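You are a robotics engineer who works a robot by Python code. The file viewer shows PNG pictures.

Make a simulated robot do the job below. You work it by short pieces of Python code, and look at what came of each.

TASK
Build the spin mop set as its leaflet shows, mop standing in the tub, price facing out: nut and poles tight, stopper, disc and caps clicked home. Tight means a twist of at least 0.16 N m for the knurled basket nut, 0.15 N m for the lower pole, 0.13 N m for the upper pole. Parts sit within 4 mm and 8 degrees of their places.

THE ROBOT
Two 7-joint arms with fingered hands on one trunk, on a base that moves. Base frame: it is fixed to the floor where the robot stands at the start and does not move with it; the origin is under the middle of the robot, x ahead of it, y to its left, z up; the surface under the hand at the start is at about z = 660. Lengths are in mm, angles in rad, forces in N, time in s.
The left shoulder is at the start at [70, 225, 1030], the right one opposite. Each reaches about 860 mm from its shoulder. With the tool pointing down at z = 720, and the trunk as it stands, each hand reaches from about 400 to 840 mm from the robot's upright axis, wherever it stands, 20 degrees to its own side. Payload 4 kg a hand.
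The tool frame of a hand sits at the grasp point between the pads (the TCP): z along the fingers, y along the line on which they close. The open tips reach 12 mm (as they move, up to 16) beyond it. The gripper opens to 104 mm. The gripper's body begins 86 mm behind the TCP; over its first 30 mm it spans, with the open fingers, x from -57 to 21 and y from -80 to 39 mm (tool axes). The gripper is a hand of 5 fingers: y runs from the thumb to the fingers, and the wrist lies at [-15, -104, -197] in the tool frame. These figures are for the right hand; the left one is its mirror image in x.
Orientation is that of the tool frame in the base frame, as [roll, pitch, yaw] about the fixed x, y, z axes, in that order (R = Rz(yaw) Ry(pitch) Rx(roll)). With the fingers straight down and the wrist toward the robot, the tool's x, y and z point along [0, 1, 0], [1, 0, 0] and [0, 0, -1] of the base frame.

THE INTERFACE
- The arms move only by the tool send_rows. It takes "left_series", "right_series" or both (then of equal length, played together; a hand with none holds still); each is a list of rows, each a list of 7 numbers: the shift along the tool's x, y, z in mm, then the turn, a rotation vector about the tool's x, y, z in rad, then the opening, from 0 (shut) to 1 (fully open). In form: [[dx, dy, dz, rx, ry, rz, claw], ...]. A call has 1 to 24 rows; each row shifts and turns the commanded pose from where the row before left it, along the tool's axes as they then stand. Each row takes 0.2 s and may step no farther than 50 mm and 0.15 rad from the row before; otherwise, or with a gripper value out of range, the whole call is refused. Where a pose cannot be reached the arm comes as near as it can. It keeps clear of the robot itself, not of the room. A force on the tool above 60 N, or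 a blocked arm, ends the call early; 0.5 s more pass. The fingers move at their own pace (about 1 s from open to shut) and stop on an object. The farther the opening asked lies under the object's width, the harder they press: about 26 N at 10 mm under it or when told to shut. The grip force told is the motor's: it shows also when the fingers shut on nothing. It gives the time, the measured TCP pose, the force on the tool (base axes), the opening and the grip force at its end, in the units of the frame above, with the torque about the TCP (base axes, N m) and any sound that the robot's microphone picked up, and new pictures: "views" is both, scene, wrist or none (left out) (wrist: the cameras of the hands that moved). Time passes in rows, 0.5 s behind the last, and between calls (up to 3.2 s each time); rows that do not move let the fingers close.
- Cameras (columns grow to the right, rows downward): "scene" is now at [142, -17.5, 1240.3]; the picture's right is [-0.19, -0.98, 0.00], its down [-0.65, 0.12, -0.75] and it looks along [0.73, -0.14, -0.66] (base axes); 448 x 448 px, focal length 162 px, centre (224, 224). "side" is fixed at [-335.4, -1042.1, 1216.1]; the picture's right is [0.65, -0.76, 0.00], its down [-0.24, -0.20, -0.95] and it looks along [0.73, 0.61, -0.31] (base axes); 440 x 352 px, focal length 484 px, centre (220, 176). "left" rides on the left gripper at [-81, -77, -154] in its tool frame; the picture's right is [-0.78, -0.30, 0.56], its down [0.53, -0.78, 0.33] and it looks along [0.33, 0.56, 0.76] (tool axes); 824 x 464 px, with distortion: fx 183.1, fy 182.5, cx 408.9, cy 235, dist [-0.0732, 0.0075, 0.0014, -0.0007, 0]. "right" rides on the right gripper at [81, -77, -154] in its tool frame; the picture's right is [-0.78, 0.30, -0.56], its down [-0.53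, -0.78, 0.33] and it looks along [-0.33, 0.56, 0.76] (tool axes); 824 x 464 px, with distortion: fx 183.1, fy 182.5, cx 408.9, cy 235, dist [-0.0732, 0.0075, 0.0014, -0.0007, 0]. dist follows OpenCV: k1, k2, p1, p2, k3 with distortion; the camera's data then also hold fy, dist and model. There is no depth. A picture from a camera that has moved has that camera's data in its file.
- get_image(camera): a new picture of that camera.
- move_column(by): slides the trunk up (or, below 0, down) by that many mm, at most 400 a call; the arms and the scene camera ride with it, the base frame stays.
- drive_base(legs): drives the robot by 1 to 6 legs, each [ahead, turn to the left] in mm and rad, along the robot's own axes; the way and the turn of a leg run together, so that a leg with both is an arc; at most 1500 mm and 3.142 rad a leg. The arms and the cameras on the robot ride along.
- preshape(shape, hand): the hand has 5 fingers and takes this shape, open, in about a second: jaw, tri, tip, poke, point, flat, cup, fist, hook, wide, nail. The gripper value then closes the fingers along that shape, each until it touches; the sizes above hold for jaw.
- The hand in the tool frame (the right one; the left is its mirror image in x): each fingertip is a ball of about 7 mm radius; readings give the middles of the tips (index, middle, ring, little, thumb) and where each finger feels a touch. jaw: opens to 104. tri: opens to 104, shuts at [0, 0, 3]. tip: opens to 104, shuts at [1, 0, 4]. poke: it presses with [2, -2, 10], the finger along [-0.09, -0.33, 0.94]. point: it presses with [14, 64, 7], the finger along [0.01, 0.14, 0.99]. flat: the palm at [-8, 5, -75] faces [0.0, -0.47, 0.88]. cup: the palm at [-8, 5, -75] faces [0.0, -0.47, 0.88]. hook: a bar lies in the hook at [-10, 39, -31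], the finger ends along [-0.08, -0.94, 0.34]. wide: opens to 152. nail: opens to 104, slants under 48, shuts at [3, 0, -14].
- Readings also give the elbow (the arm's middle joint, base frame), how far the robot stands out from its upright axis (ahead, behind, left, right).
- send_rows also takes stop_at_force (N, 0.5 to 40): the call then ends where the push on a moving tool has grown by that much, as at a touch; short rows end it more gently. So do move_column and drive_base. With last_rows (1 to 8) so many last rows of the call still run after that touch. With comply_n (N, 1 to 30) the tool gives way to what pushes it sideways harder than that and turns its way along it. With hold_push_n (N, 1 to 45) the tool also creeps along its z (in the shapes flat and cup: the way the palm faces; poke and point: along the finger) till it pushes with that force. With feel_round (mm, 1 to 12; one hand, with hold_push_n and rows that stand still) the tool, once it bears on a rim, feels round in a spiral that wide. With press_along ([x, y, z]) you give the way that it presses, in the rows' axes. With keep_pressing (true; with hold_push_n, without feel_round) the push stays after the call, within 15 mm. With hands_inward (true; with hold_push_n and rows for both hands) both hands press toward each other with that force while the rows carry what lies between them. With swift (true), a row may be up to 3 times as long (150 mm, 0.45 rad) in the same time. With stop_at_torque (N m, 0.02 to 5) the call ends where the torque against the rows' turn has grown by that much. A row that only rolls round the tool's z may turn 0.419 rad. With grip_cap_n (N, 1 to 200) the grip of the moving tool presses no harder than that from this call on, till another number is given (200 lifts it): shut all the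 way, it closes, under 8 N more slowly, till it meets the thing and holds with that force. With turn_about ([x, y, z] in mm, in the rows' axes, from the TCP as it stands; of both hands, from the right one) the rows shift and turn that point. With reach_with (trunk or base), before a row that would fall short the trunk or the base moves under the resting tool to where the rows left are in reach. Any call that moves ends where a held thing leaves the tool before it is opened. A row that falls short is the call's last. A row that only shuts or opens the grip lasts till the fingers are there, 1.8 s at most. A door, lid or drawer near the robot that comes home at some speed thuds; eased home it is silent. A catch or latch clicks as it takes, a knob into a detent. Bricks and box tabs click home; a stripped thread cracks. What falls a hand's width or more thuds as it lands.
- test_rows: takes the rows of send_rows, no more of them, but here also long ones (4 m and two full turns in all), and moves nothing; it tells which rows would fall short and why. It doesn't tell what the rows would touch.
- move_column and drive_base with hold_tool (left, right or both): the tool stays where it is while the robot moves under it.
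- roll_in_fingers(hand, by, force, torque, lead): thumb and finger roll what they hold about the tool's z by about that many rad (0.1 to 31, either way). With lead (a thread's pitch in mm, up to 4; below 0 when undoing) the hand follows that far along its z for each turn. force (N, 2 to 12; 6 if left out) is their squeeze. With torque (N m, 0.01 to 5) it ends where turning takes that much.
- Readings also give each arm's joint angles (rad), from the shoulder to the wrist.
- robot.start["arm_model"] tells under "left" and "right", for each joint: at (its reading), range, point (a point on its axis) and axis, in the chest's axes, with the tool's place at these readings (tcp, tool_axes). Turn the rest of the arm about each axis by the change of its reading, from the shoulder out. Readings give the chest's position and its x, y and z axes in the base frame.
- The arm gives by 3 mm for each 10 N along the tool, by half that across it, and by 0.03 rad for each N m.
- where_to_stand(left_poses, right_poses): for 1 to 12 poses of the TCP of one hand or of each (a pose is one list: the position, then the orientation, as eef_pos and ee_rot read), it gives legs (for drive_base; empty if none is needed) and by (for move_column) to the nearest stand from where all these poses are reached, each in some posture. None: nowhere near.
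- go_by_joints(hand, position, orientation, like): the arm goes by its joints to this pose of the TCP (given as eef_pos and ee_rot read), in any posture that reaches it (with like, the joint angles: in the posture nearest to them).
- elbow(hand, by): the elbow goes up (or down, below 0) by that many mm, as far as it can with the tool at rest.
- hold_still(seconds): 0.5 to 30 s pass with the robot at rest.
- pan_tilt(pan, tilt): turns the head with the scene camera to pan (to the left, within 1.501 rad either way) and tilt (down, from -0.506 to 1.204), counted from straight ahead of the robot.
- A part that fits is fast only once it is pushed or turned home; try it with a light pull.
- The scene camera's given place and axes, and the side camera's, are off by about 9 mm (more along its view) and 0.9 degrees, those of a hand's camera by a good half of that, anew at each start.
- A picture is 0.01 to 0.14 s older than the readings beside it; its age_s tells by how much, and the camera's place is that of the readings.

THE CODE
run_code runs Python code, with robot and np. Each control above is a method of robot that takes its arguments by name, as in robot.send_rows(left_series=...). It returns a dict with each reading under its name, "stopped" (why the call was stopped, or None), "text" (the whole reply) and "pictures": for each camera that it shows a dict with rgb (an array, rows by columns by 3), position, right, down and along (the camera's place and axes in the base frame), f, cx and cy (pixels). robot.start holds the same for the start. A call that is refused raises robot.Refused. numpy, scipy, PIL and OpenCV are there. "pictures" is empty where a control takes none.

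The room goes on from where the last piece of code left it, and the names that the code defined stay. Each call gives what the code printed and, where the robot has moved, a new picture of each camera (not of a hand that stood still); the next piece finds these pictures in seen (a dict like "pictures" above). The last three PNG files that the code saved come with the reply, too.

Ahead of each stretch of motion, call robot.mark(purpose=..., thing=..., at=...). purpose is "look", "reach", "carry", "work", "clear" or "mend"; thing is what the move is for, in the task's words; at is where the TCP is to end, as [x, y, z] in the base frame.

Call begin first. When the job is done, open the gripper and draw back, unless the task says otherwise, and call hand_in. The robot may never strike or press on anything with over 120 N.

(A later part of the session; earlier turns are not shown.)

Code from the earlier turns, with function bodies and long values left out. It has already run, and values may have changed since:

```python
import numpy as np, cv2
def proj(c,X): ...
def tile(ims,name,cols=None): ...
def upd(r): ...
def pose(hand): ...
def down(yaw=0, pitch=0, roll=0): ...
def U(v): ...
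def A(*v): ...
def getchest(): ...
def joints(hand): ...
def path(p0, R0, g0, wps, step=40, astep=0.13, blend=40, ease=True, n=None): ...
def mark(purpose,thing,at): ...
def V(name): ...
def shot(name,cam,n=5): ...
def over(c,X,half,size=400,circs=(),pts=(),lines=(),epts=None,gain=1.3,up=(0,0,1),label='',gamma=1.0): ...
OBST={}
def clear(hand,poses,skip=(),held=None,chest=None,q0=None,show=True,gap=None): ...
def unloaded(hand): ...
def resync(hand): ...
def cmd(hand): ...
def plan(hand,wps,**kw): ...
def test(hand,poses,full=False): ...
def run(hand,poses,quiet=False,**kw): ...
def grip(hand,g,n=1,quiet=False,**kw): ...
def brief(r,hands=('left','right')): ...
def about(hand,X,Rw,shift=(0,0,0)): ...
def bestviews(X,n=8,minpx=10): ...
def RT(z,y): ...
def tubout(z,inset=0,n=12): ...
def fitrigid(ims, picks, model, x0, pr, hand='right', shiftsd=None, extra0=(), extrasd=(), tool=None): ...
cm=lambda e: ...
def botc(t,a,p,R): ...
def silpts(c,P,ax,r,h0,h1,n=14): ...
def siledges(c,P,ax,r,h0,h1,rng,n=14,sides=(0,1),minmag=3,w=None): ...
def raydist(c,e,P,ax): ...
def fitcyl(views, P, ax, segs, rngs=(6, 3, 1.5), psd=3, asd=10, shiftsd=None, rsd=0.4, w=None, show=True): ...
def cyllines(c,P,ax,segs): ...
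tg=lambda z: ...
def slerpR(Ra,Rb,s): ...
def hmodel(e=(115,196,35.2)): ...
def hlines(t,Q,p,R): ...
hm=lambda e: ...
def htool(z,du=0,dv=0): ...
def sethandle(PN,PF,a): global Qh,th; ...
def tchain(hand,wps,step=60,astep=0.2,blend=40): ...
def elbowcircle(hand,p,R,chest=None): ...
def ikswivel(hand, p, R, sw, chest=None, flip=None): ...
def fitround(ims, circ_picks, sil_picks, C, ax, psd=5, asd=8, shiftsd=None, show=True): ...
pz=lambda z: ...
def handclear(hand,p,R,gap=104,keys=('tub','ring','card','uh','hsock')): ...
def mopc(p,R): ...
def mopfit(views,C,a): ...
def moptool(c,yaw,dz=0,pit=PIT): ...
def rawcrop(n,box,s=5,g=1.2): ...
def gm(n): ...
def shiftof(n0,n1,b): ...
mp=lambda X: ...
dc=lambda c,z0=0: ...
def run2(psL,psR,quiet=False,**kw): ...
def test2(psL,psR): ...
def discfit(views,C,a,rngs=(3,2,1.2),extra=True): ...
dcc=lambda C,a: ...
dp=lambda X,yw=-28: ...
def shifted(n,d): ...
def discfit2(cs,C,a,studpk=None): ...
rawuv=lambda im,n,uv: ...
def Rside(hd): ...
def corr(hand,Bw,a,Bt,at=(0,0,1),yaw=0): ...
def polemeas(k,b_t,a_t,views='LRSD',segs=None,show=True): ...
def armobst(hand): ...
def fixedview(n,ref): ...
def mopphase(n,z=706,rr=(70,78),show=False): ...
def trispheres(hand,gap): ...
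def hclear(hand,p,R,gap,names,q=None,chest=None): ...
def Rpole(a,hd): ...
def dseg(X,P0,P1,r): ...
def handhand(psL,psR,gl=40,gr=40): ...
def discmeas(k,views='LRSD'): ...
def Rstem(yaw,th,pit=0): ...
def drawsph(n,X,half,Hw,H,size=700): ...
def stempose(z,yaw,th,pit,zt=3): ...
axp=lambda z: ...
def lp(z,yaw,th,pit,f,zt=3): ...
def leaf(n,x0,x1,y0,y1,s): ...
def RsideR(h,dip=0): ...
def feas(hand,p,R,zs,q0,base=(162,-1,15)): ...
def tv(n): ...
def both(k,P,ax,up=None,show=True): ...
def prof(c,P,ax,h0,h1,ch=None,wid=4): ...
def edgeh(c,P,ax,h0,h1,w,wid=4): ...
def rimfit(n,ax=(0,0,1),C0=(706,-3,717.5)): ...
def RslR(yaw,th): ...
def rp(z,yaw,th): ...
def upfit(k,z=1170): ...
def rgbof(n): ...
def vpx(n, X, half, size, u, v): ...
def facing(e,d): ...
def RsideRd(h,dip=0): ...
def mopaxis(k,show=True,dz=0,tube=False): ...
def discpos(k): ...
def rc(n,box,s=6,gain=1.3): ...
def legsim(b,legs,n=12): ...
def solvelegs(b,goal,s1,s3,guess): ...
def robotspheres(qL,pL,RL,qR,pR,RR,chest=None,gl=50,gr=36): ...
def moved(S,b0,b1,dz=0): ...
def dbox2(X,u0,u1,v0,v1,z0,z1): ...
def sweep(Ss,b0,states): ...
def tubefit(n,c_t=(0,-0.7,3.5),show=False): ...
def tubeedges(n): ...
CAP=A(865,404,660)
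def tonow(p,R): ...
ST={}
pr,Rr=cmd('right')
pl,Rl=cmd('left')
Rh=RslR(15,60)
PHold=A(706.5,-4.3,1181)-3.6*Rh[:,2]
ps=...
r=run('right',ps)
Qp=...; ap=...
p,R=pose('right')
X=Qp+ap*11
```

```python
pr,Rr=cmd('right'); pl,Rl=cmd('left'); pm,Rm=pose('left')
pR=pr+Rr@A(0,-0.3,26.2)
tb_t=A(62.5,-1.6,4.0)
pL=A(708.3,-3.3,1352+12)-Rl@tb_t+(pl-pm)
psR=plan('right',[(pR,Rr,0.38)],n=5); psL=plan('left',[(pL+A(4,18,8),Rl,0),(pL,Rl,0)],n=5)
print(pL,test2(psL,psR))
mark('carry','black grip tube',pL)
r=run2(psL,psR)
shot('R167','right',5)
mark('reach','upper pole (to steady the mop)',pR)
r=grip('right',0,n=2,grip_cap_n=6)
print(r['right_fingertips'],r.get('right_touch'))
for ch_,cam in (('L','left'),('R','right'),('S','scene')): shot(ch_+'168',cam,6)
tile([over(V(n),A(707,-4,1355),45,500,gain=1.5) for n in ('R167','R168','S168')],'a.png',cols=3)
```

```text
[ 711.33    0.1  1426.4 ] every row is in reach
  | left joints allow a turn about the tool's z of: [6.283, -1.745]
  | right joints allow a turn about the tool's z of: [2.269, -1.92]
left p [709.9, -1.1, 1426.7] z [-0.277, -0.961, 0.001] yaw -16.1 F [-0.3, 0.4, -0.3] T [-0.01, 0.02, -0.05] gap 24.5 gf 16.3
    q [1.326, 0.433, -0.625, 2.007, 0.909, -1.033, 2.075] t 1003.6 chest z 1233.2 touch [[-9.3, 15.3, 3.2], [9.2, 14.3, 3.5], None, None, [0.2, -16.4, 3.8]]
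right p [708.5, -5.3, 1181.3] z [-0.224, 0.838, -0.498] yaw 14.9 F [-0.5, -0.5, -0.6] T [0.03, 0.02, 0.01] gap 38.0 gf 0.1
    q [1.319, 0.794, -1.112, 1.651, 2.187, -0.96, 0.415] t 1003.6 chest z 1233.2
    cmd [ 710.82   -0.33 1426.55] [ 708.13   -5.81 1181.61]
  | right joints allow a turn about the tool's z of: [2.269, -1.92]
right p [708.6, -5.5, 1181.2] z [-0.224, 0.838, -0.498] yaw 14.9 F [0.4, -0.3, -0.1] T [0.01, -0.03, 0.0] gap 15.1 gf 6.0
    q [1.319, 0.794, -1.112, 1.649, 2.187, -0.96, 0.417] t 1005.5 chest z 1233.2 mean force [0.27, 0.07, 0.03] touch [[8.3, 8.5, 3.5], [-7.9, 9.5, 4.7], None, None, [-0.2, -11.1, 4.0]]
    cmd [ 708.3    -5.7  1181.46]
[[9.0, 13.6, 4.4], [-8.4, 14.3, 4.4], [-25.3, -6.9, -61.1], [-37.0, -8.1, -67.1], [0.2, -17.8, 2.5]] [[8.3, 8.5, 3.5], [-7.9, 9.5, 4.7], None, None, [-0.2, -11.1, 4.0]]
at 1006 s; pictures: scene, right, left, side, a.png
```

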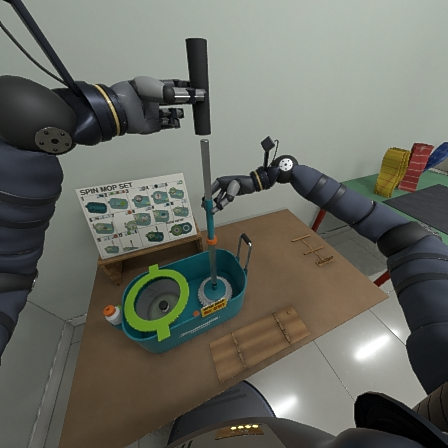

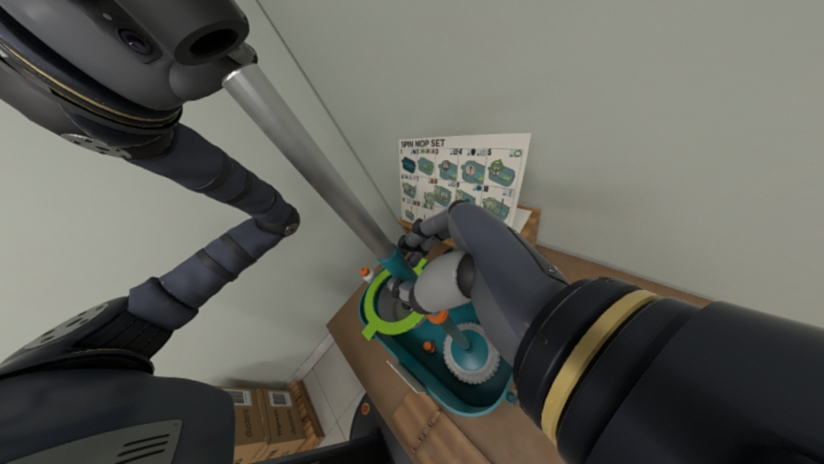

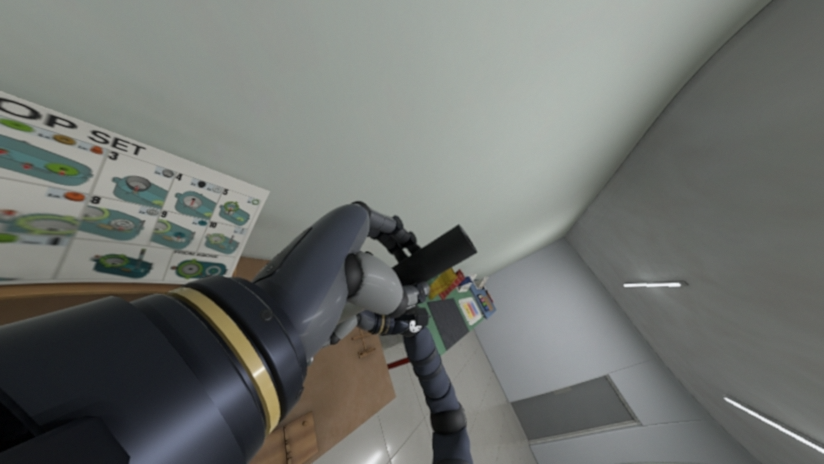

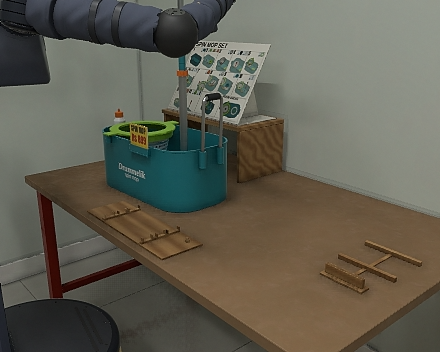

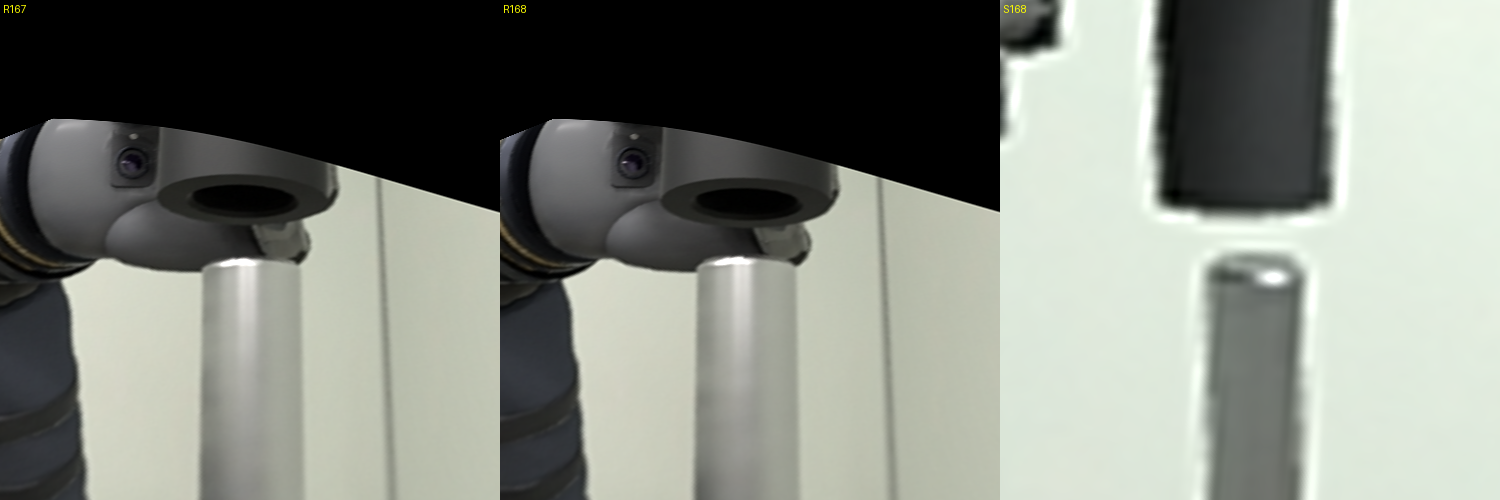

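```python
def lateral(n,X,r,z0,z1,sgn=1,half=None,nz=12):
    # sub-pixel silhouette edges of a near-vertical cylinder: returns (z, centre offset along view-right, half width)
    from scipy.ndimage import map_coordinates
    c=V(n); o=np.array(c['position']); d=U(A(X[0]-o[0],X[1]-o[1],0)); e=A(d[1],-d[0],0); g=c['rgb'].astype(float).mean(2); out=[]
    t=np.arange(-r-8,r+8,0.05)
    for z in np.linspace(z0,z1,nz):
        acc=0
        for dz in np.linspace(-1.5,1.5,5):
            P=A(X[0],X[1],z+dz)+t[:,None]*e; uv=np.array(proj(c,P))[:,:2]; acc=acc+map_coordinates(g,[uv[:,1],uv[:,0]],order=3)
        dg=np.gradient(acc)*sgn; es=[]
        for s in (-1,1):
            m=abs(t-s*r)<5; w=np.where(m,s*dg,0); i=np.argmax(w); k=abs(t-t[i])<(half or 1.5); ww=np.clip(w[k]-0.4*w[i],0,None); es.append((t[k]*ww).sum()/ww.sum())
        out.append((z,(es[0]+es[1])/2,(es[1]-es[0])/2))
    out=np.array(out); return out,e
X0=A(707,-4,1352)
def linefit(o,z): 
    k=np.polyfit(o[:,0]-z,o[:,1],1); return round(k[1],2),round(k[0],4),round(o[:,2].mean(),2),round(np.std(np.polyval(k,o[:,0]-z)-o[:,1]),2)
o,eS=lateral('S168',X0,9,1235,1342,nz=24,half=3); print('pole S',linefit(o,1352),eS)
o1,_=lateral('S168',X0,15.7,1372,1395,nz=8,half=3); o2,_=lateral('S168',X0,15.7,1452,1482,nz=10,half=3); print('tube S',linefit(np.r_[o1,o2],1364),o1[:,1].round(2),o2[:,1].round(2))
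o,eR_=lateral('R168',X0,9,1240,1345,nz=24); print('pole R',linefit(o,1352),eR_)
print(tubefit('L168'),pose('left')[1].round(3))
over(V('R168'),A(707,-4,1358),22,900,gain=2.6,gamma=0.8).save('a.png')
```

```text
pole S (np.float64(1.03), np.float64(0.0063), np.float64(8.61), np.float64(0.28)) [-0.41 -0.91  0.  ]
tube S (np.float64(-1.17), np.float64(0.004), np.float64(15.53), np.float64(0.12)) [-0.88 -1.04 -1.24 -1.17 -1.07 -1.09 -1.25 -1.1 ] [-0.86 -0.73 -0.87 -0.65 -0.55 -0.68 -0.86 -0.76 -0.81 -0.75]
pole R (np.float64(-0.58), np.float64(-0.0013), np.float64(8.79), np.float64(0.03)) [ 0.93 -0.37  0.  ]
(array([ 0.  , -0.89,  3.95]), array([-1.  ,  0.01,  0.  ])) [[ 0.    0.96 -0.28]
 [ 0.   -0.28 -0.96]
 [-1.    0.   -0.  ]]
at 1006 s; pictures: a.png
```

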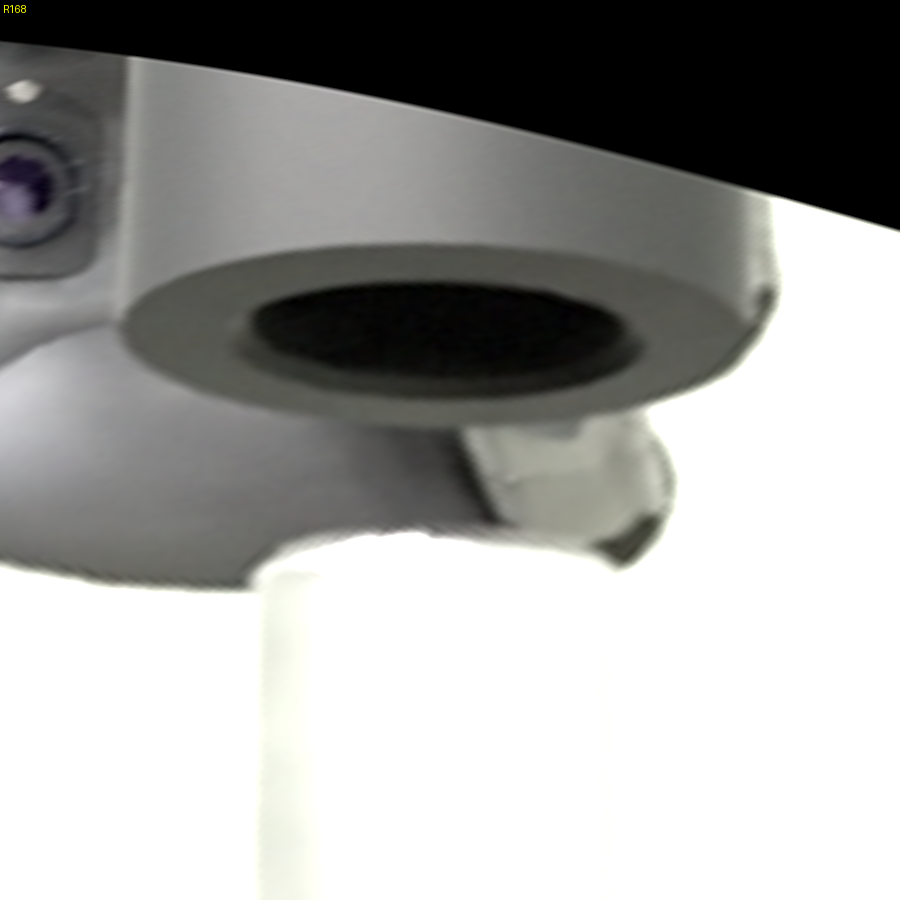

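```python
r=grip('right',0,n=1,grip_cap_n=15)
pl,Rl=cmd('left'); D=A(-0.83,-2.09,0)
mark('carry','black grip tube',pl+D+A(0,0,-8.5))
r=run('left',[(pl+D*0.8+A(0,0,-4),Rl,0),(pl+D+A(0,0,-8.5),Rl,0)])
for ch_,cam in (('R','right'),('S','scene')): shot(ch_+'169',cam,8)
def align(k,zb):
    o,eS=lateral('S%d'%k,X0,9,1235,min(1342,zb-10),nz=24,half=3); a_=linefit(o,1352)
    o1,_=lateral('S%d'%k,X0,15.7,zb+8,zb+31,nz=8,half=3); o2,_=lateral('S%d'%k,X0,15.7,zb+88,zb+118,nz=10,half=3); b_=linefit(np.r_[o1,o2],1352)
    o,_=lateral('R%d'%k,X0,9,1240,min(1345,zb-8),nz=24); c_=linefit(o,1352)
    print('S pole',a_,'S tube',b_,'R pole',c_)
align(169,1355.5)
tile([over(V('R169'),A(707,-4,1355),22,900,gain=1.9,gamma=0.8)],'a.png')
```

```text
| right joints allow a turn about the tool's z of: [2.269, -1.92]
right p [708.7, -5.5, 1180.8] z [-0.224, 0.837, -0.498] yaw 14.9 F [0.2, 0.2, -0.4] T [0.0, 0.01, -0.02] gap 14.6 gf 15.0
    q [1.319, 0.794, -1.112, 1.649, 2.187, -0.96, 0.417] t 1006.2 chest z 1233.2 mean force [-0.02, 0.03, -0.16] touch [[9.6, 8.4, 3.4], [-8.2, 9.3, 3.9], None, None, [-0.2, -10.9, 3.4]]
    cmd [ 708.41   -5.65 1181.27]
  | left joints allow a turn about the tool's z of: [6.283, -2.269]
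left p [710.7, -1.6, 1418.5] z [-0.277, -0.961, -0.001] yaw -16.1 F [-0.7, 0.8, -1.6] T [-0.01, 0.0, 0.01] gap 24.4 gf 16.1
    q [1.304, 0.431, -0.632, 2.018, 0.89, -1.025, 2.079] t 1007.1 chest z 1233.2 touch [[-8.6, 14.7, 2.2], [9.5, 14.8, 2.4], None, None, [0.2, -16.2, 4.5]]
    cmd [ 710.38   -1.98 1418.28]
code342:13: RuntimeWarning: invalid value encountered in scalar divide
  m=abs(t-s*r)<5; w=np.where(m,s*dg,0); i=np.argmax(w); k=abs(t-t[i])<(half or 1.5); ww=np.clip(w[k]-0.4*w[i],0,None); es.append((t[k]*ww).sum()/ww.sum())
S pole (np.float64(nan), np.float64(nan), np.float64(nan), np.float64(nan)) S tube (np.float64(1.52), np.float64(0.0024), np.float64(15.55), np.float64(0.14)) R pole (np.float64(-0.02), np.float64(-0.0004), np.float64(8.79), np.float64(0.03))
at 1007 s; pictures: scene, left, side, a.png
```

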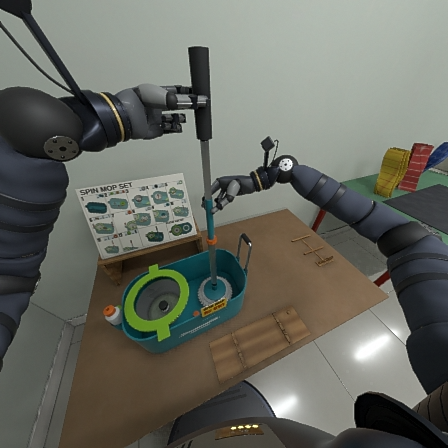

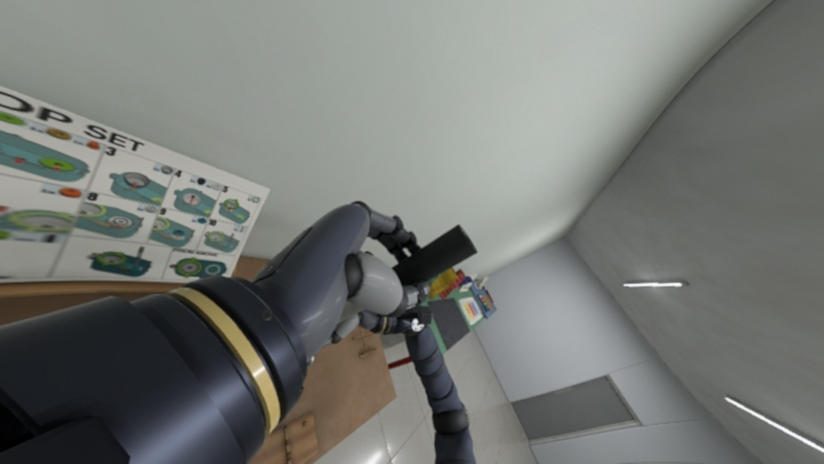

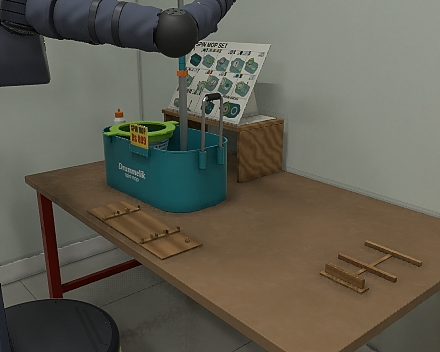

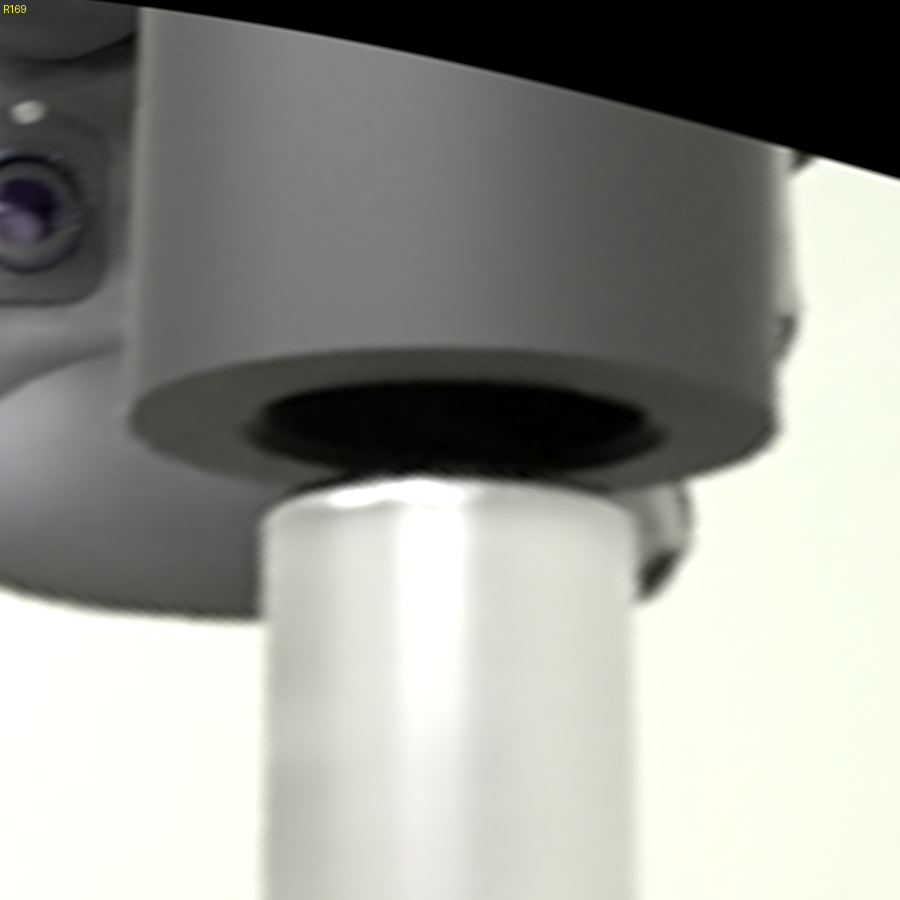

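```python
o,eS=lateral('S169',X0,9,1250,1335,nz=24,half=3); o=o[np.isfinite(o[:,1])]; print(linefit(o,1352))
dS=linefit(o,1352)[0]-1.52; dR=-0.3
D=np.r_[np.linalg.solve(np.array([eS[:2],eR_[:2]]),[np.clip(dS,-0.7,0.7),dR]),0]; print(D)
pl,Rl=cmd('left')
mark('carry','black grip tube',pl+D+A(0,0,-143))
ps=[(pl+D+A(0,0,-z),Rl,0) for z in (2,4,6,8,11,15,19,24)]
r=run('left',ps,stop_at_force=2)
print(r['right_contact_force'],r['right_wrist_torque'])
for ch_,cam in (('R','right'),('S','scene')): shot(ch_+'170',cam,4)
tile([over(V('R170'),A(707,-4,1340),35,600,gain=1.7,gamma=0.8),over(V('S170'),A(707,-4,1370),100,600,gain=1.3)],'a.png')
```

```text
(np.float64(0.73), np.float64(0.0015), np.float64(8.66), np.float64(0.2))
[-0.01  0.77  0.  ]
  | left joints allow a turn about the tool's z of: [6.283, -2.269]
left p [711.7, -1.7, 1394.1] z [-0.277, -0.961, 0.001] yaw -16.1 F [-0.4, -0.1, 0.9] T [-0.02, 0.04, 0.0] gap 23.5 gf 15.9
    q [1.236, 0.447, -0.637, 2.056, 0.855, -0.995, 2.073] t 1009.1 chest z 1233.2 touch [[-9.1, 14.6, 3.2], [9.5, 14.7, 4.0], None, None, [0.1, -16.6, 3.9]]
    cmd [ 710.84   -1.39 1394.22]
[2.0, -0.9, 0.8] [-0.01, 0.01, 0.02]
at 1009 s; pictures: scene, left, side, a.png
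```

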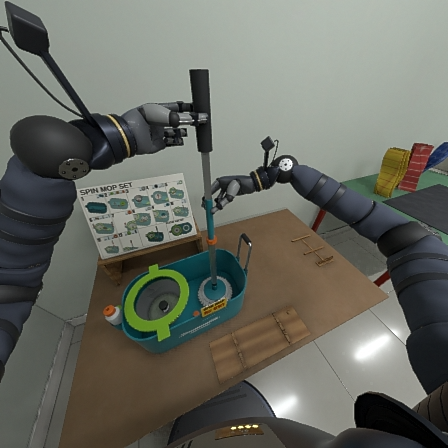

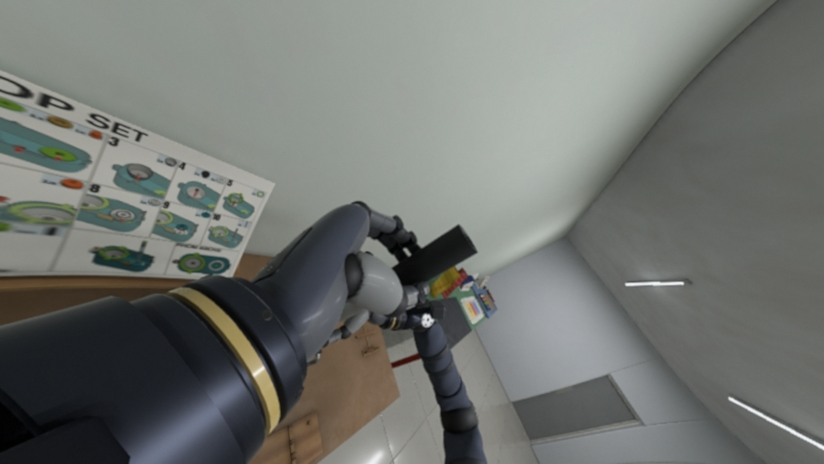

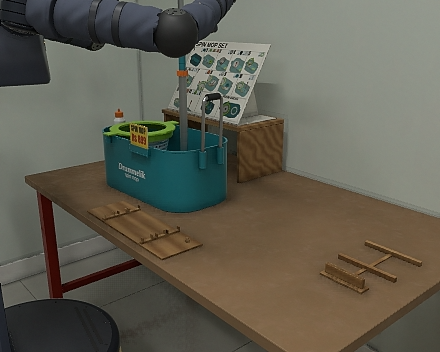

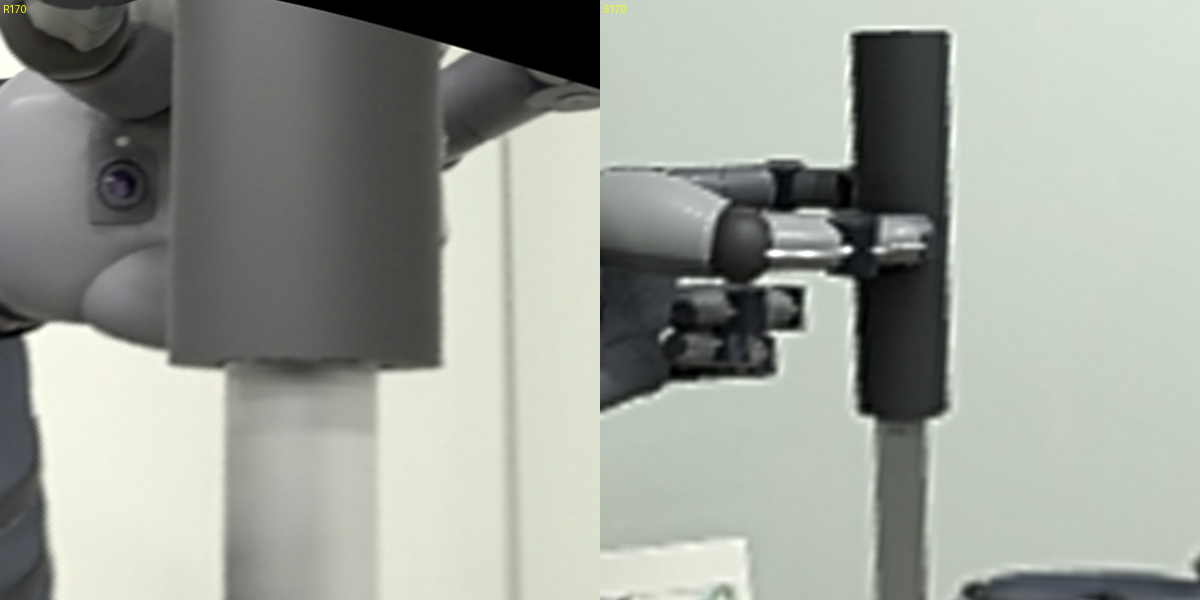

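```python
pl,Rl=cmd('left'); pr,Rr=cmd('right')
zs=list(np.arange(5,111,5))+[113,116]
ps=[(pl+A(0,0,-z),Rl,0) for z in zs]
print(len(ps),test('left',ps),handhand([(pl+A(0,0,-122),Rl,0)],[(pr,Rr,0)],gl=45,gr=18))
r=run('left',ps,stop_at_force=3)
print(r['right_contact_force'],r['right_wrist_torque'],r.get('right_touch'))
for ch_,cam in (('R','right'),('S','scene')): shot(ch_+'171',cam,4)
tile([over(V('R171'),A(707,-4,1280),90,600,gain=1.7,gamma=0.8),over(V('S171'),A(707,-4,1280),100,600,gain=1.3)],'a.png')
```

```text
24 every row is in reach [37]
  | left joints allow a turn about the tool's z of: [6.283, -2.618]
left p [709.8, -3.3, 1277.8] z [-0.277, -0.961, 0.001] yaw -16.1 F [-0.9, 0.6, 0.8] T [-0.02, -0.02, 0.0] gap 24.2 gf 16.1
    q [0.929, 0.52, -0.703, 2.164, 0.665, -0.801, 2.054] t 1014.4 chest z 1231.5 touch [[-8.7, 14.8, 2.8], [9.2, 14.8, 3.1], None, None, [0.0, -15.1, 3.6]]
    cmd [ 710.7    -1.63 1278.18]
[0.8, -1.6, -0.8] [-0.01, -0.05, 0.01] [[8.4, 9.5, 2.7], [-8.2, 10.3, 5.1], None, None, [0.2, -9.9, 3.1]]
at 1014 s; pictures: scene, left, side, a.png
```

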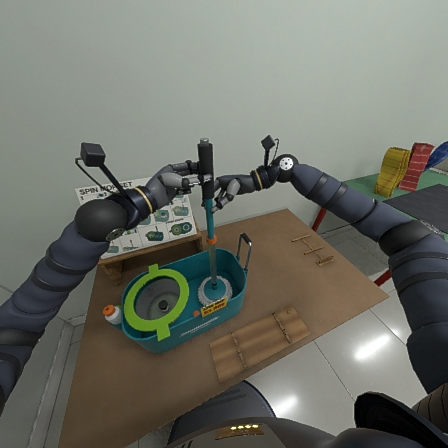

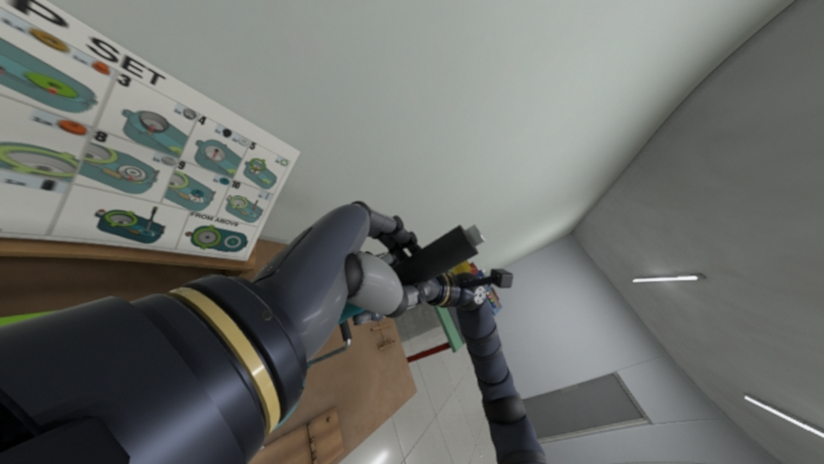

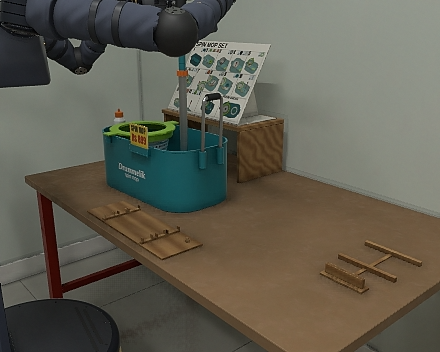

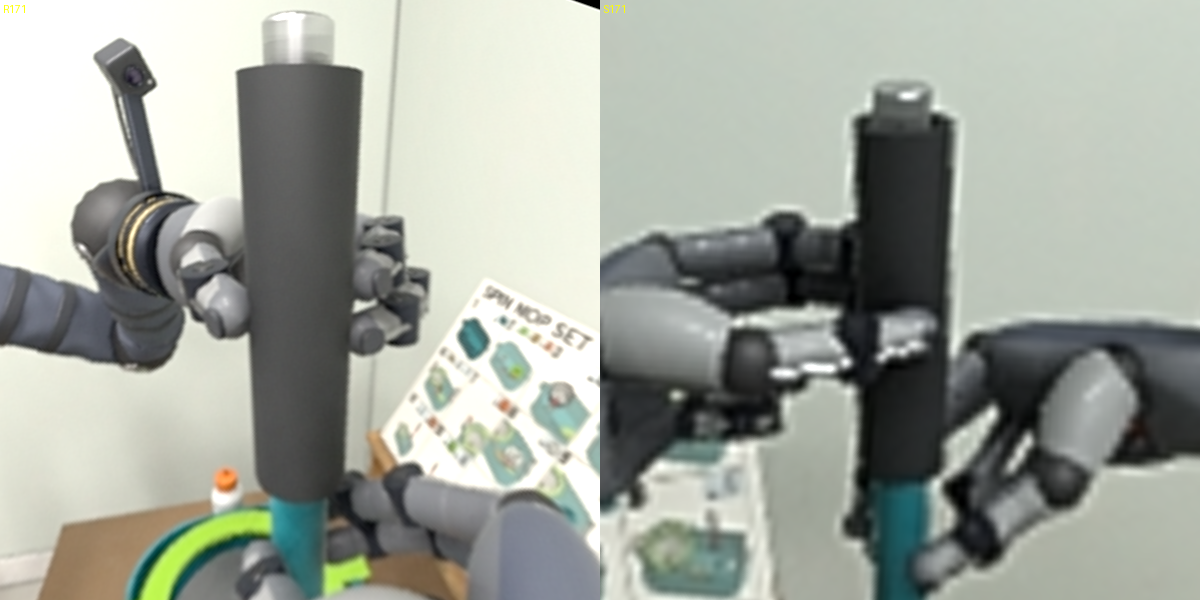

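```python
pl,Rl=cmd('left')
mark('carry','black grip tube',pl+A(0,0,-3))
ps=[(pl+A(0,0,-z),Rl,0) for z in (1.2,2.4,3.4,4.4,5.4,6.4)]
r=run('left',ps,stop_at_force=2)
print(r['right_contact_force'],r['right_wrist_torque'],r.get('right_touch'))
```

```text
| left joints allow a turn about the tool's z of: [6.283, -2.618]
  | stopped in row 6 (left hand): the force on the tool changed by as much as was asked; the commanded pose now lies on the row's line, as far along as the tool got
left p [709.7, -1.8, 1274.8] z [-0.277, -0.961, -0.001] yaw -16.1 F [0.4, 0.2, 2.5] T [0.02, -0.01, -0.02] gap 24.1 gf 16.2
    q [0.918, 0.524, -0.703, 2.166, 0.66, -0.794, 2.051] t 1016.2 chest z 1231.5 touch [[-9.5, 13.5, 2.6], [7.3, 14.0, 3.4], None, None, [-0.6, -16.3, 4.0]]
    cmd [ 710.25   -1.71 1273.67]
[1.4, -0.2, 1.1] [-0.01, -0.05, 0.03] [[8.1, 9.9, 3.2], [-8.5, 10.3, 5.3], None, None, [0.7, -9.1, 3.0]]
at 1016 s; pictures: scene, left, side
```

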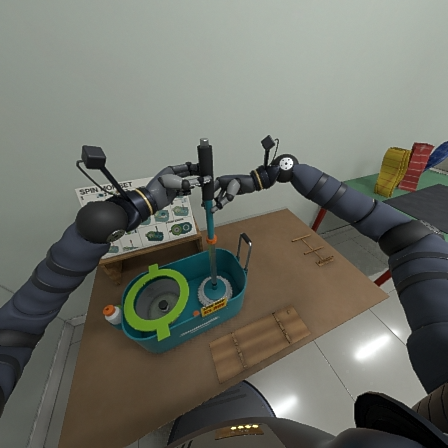

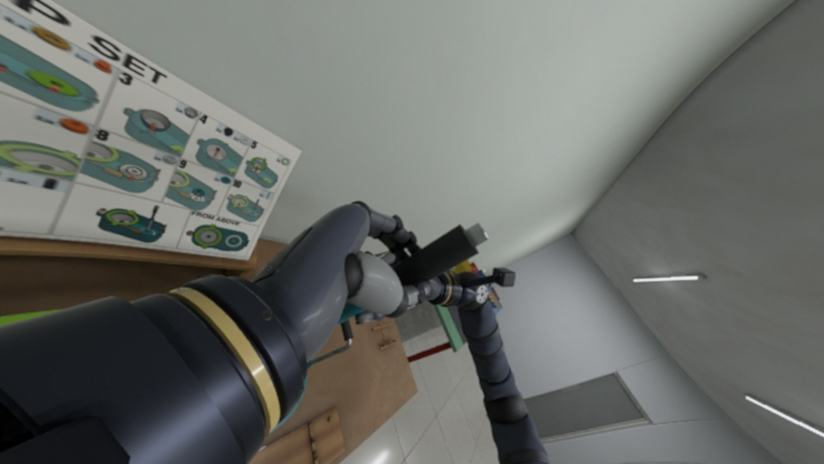

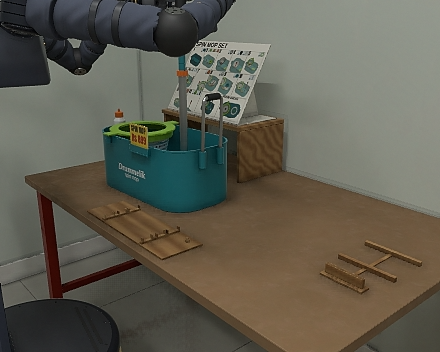

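```python
OBST['fullpole']=lambda X: np.sqrt((X[:,0]-708)**2+(X[:,1]+4)**2+np.clip(X[:,2]-1345,0,None)**2)-np.where((abs(X[:,2]-1055)<10)|(X[:,2]>1212),16,12)
OBST['rarm']=armobst('right')
pl,Rl=cmd('left'); Rcap=down(-68)
pO=pl+A(0,0,1.2)
pCh=CAP+A(0,0,75)
wp=[(pO-55*Rl[:,2],Rl,0.46),(A(760,190,1230),slerpR(Rl,Rcap,0.25),0.46),(A(835,390,1060),slerpR(Rl,Rcap,0.8),0.46),(A(862,408,900),Rcap,0.46),(pCh,Rcap,0.46)]
ps=path(pO,Rl,0.46,wp,n=23)
ps=[(pO,Rl,0.46)]+ps
print(len(ps),test('left',ps))
qL=clear('left',ps,skip=('poles','mop','lpole','upole','handle'),gap=46)
for p,R,g in ps[::2]: print(p.round(),hclear('left',p,R,46,['fullpole','ring','bottle','tub','leaflet','stand','rarm']))
```

```text
24 every row is in reach
n 24 ikerr 0.2 margin 0.31 qend [ 0.46  0.93 -0.74  1.17  1.71 -0.81 -1.12] | hand-fullpole 4@0#32, hand-rarm 18@0#24, hand-stand 47@23#27, hand-bottle 52@23#57, hand-leaflet 53@20#27, hand-ttop 54@23#0, hand-tub 57@23#3
[ 710.   -2. 1275.] {'fullpole': 4, 'ring': 363, 'bottle': 353, 'tub': 376, 'leaflet': 336, 'stand': 379, 'rarm': 40}
[ 725.   52. 1272.] {'fullpole': 39, 'ring': 362, 'bottle': 336, 'tub': 376, 'leaflet': 329, 'stand': 376, 'rarm': 66}
[ 743.  122. 1252.] {'fullpole': 101, 'ring': 358, 'bottle': 328, 'tub': 369, 'leaflet': 313, 'stand': 365, 'rarm': 111}
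[ 761.  189. 1226.] {'fullpole': 165, 'ring': 343, 'bottle': 315, 'tub': 352, 'leaflet': 295, 'stand': 349, 'rarm': 165}
[ 780.  243. 1185.] {'fullpole': 221, 'ring': 315, 'bottle': 285, 'tub': 321, 'leaflet': 268, 'stand': 320, 'rarm': 210}
[ 798.  293. 1143.] {'fullpole': 270, 'ring': 273, 'bottle': 233, 'tub': 278, 'leaflet': 242, 'stand': 286, 'rarm': 261}
[ 817.  343. 1100.] {'fullpole': 320, 'ring': 236, 'bottle': 190, 'tub': 238, 'leaflet': 216, 'stand': 245, 'rarm': 318}
[ 836.  387. 1049.] {'fullpole': 361, 'ring': 201, 'bottle': 155, 'tub': 198, 'leaflet': 186, 'stand': 197, 'rarm': 366}
[849. 399. 977.] {'fullpole': 374, 'ring': 140, 'bottle': 114, 'tub': 133, 'leaflet': 141, 'stand': 136, 'rarm': 397}
[860. 406. 903.] {'fullpole': 378, 'ring': 99, 'bottle': 96, 'tub': 80, 'leaflet': 97, 'stand': 93, 'rarm': 426}
[863. 406. 828.] {'fullpole': 378, 'ring': 82, 'bottle': 92, 'tub': 59, 'leaflet': 63, 'stand': 59, 'rarm': 456}
[865. 404. 754.] {'fullpole': 377, 'ring': 86, 'bottle': 55, 'tub': 56, 'leaflet': 70, 'stand': 57, 'rarm': 488}
at 1016 s; pictures: scene, side
```

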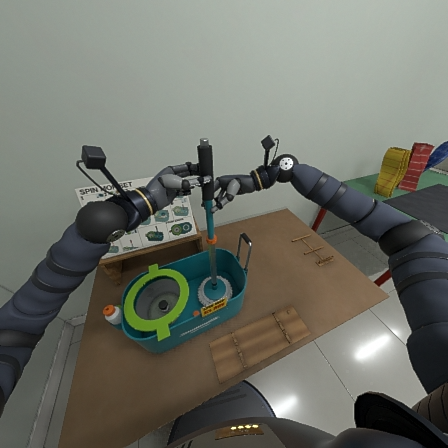

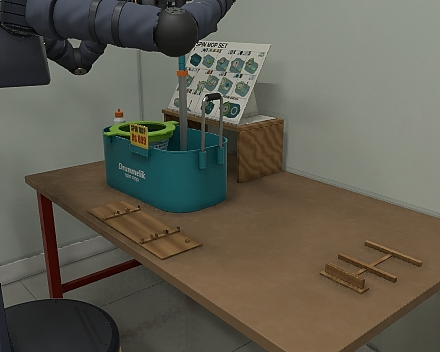

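```python
mark('clear','black grip tube',pO-55*Rl[:,2])
r=run('left',ps[:1])
r=grip('right',0,n=1,grip_cap_n=5)
mark('reach','green cap',CAP+A(0,0,15))
r=run('left',ps[1:])
print(r['right_contact_force'],r['right_wrist_torque'],r.get('right_touch'),r['right_eef_pos'])
for ch_,cam in (('L','left'),('R','right'),('S','scene')): shot(ch_+'172',cam,6)
tile([over(V('L172'),CAP+A(0,0,14),40,600,gain=1.7,gamma=0.8,circs=[(*CAP,16),(*(CAP+A(0,0,22)),16)]),over(V('R172'),A(707,-4,1280),90,600,gain=1.7,gamma=0.8)],'a.png')
```

```text
| left joints allow a turn about the tool's z of: [6.283, -2.618]
left p [709.9, -2.0, 1275.3] z [-0.277, -0.961, -0.001] yaw -16.1 F [0.6, 0.3, -1.0] T [0.02, 0.0, 0.02] gap 29.4 gf 0.1
    q [0.922, 0.524, -0.703, 2.166, 0.661, -0.798, 2.051] t 1016.9 chest z 1231.5
    cmd [ 710.12   -1.81 1275.12]
  | right joints allow a turn about the tool's z of: [2.269, -1.92]
right p [708.2, -5.4, 1181.3] z [-0.224, 0.838, -0.498] yaw 14.9 F [-0.4, -0.7, 1.9] T [-0.03, -0.01, 0.0] gap 12.9 gf 5.7
    q [1.337, 0.799, -1.129, 1.651, 2.201, -0.953, 0.414] t 1017.6 chest z 1231.6 mean force [0.58, -0.43, 0.21] touch [[8.0, 8.8, 2.1], [-8.3, 10.2, 5.0], None, None, [0.3, -10.5, 3.6]]
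    cmd [ 708.36   -5.59 1181.28]
  | left joints allow a turn about the tool's z of: [1.047, -0.349]
left p [864.7, 403.9, 736.1] z [-0.001, 0.0, -1.0] yaw -68.2 F [1.0, -0.5, -0.5] T [0.02, -0.01, 0.0] gap 46.7 gf 0.0
    q [0.422, 0.915, -0.667, 1.176, 1.665, -0.848, -1.112] t 1022.7 chest z 1229.9
    cmd [865.   404.05 735.22]
[0.6, -0.5, 2.1] [0.02, 0.04, 0.02] [[8.5, 8.6, 2.9], [-8.5, 9.7, 5.5], None, None, [-0.7, -11.3, 4.0]] [708.2, -5.4, 1181.3]
at 1023 s; pictures: scene, left, side, a.png
```

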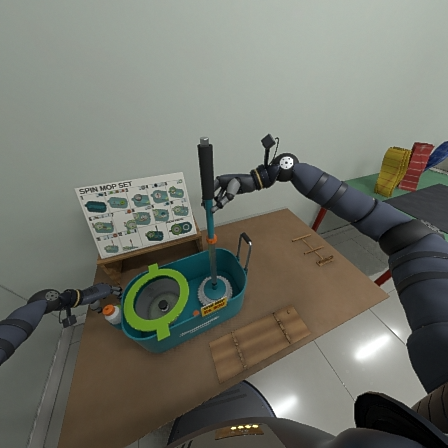

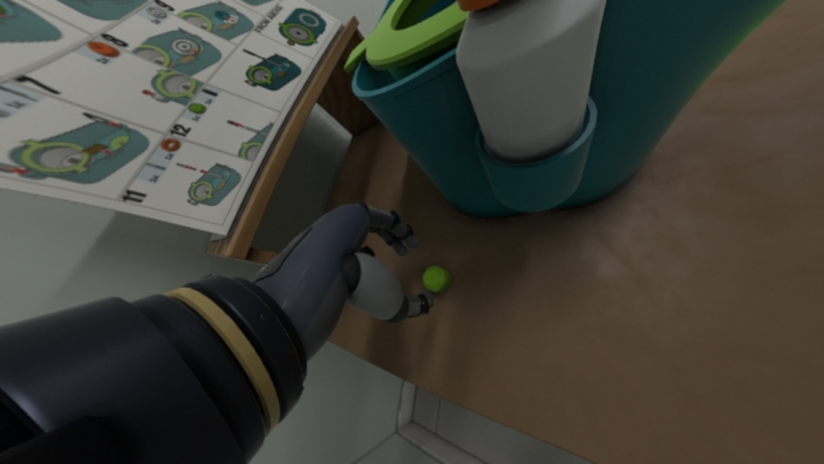

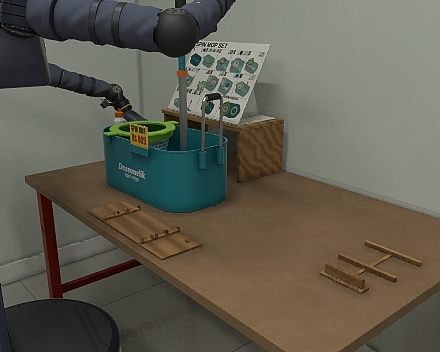

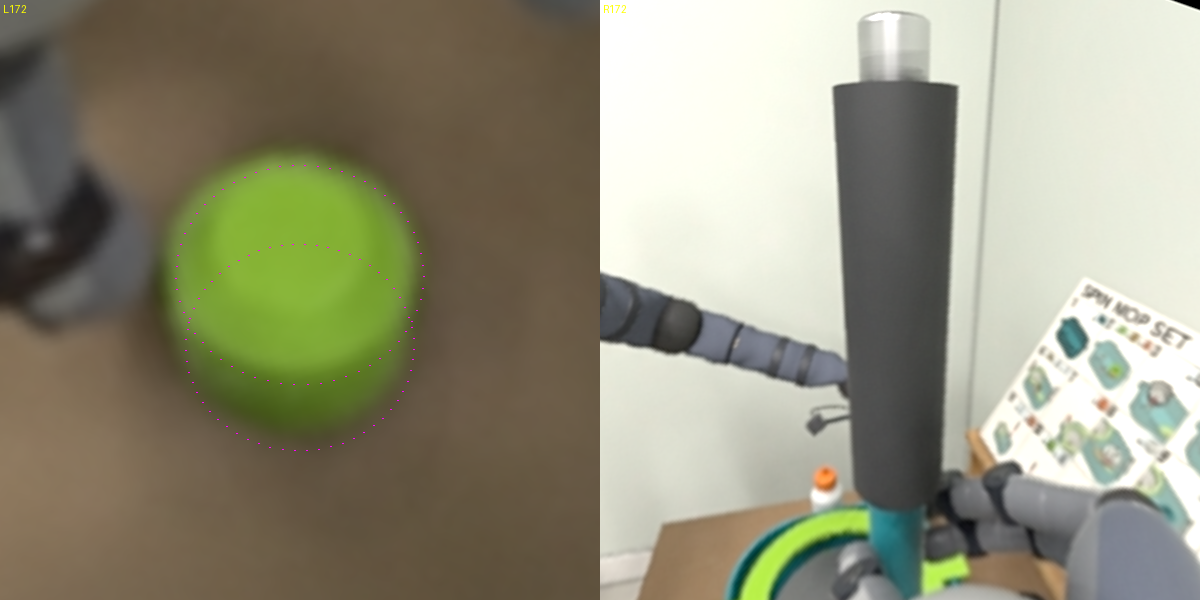

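```python
o,d=vpx('L172',CAP+A(0,0,14),40,600,291,258)   # centre of the shoulder circle
c1=o+d*(682-o[2])/d[2]
o,d=vpx('L172',CAP+A(0,0,14),40,600,292,234); c2=o+d*(688-o[2])/d[2]
print(c1,c2)
CAP=A(*(c1[:2]*0.6+c2[:2]*0.4),660)
over(V('L172'),CAP+A(0,0,14),30,600,gain=1.7,gamma=0.8,circs=[(*CAP,16.2),(*(CAP+A(0,0,22)),16.2),(*(CAP+A(0,0,28)),10.5)]).save('a.png')
pm,Rm=pose('left'); pc,Rc=cmd('left')
tgt=CAP+A(0,0,17)-Rm@A(0,0.3,0)
ps=plan('left',[(tgt+(pc-pm)*0.6,Rc,0.46)],step=20)
print(test('left',ps),hclear('left',tgt,Rc,46,['bottle','holder','tub','stand']))
r=run('left',ps,stop_at_force=5)
shot('L173','left',6)
over(V('L173'),CAP+A(0,0,14),40,600,gain=1.7,gamma=0.8,circs=[(*CAP,16.2),(*(CAP+A(0,0,22)),16.2),(*(CAP+A(0,0,28)),10.5)]).save('b.png')
print(CAP,r['left_fingertips'])
```

```text
[867.37 404.33 682.  ] [867.55 404.09 688.  ]
every row is in reach {'bottle': 46, 'holder': 45, 'tub': 57, 'stand': 55}
  | left joints allow a turn about the tool's z of: [0.524, -0.349]
left p [867.0, 405.2, 676.1] z [-0.001, 0.0, -1.0] yaw -68.2 F [-0.2, -0.4, 0.0] T [-0.01, -0.01, -0.03] gap 46.7 gf 0.1
    q [0.45, 0.771, -0.675, 0.916, 1.716, -0.827, -1.326] t 1025.4 chest z 1232.7
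    cmd [867.23 404.84 676.35]
[867.44 404.23 660.  ] [[-9.1, 29.8, 4.3], [8.4, 31.3, 3.9], [24.7, -6.5, -54.7], [35.8, -7.6, -61.6], [-0.1, -32.0, 3.7]]
at 1025 s; pictures: scene, left, side, a.png, b.png
```

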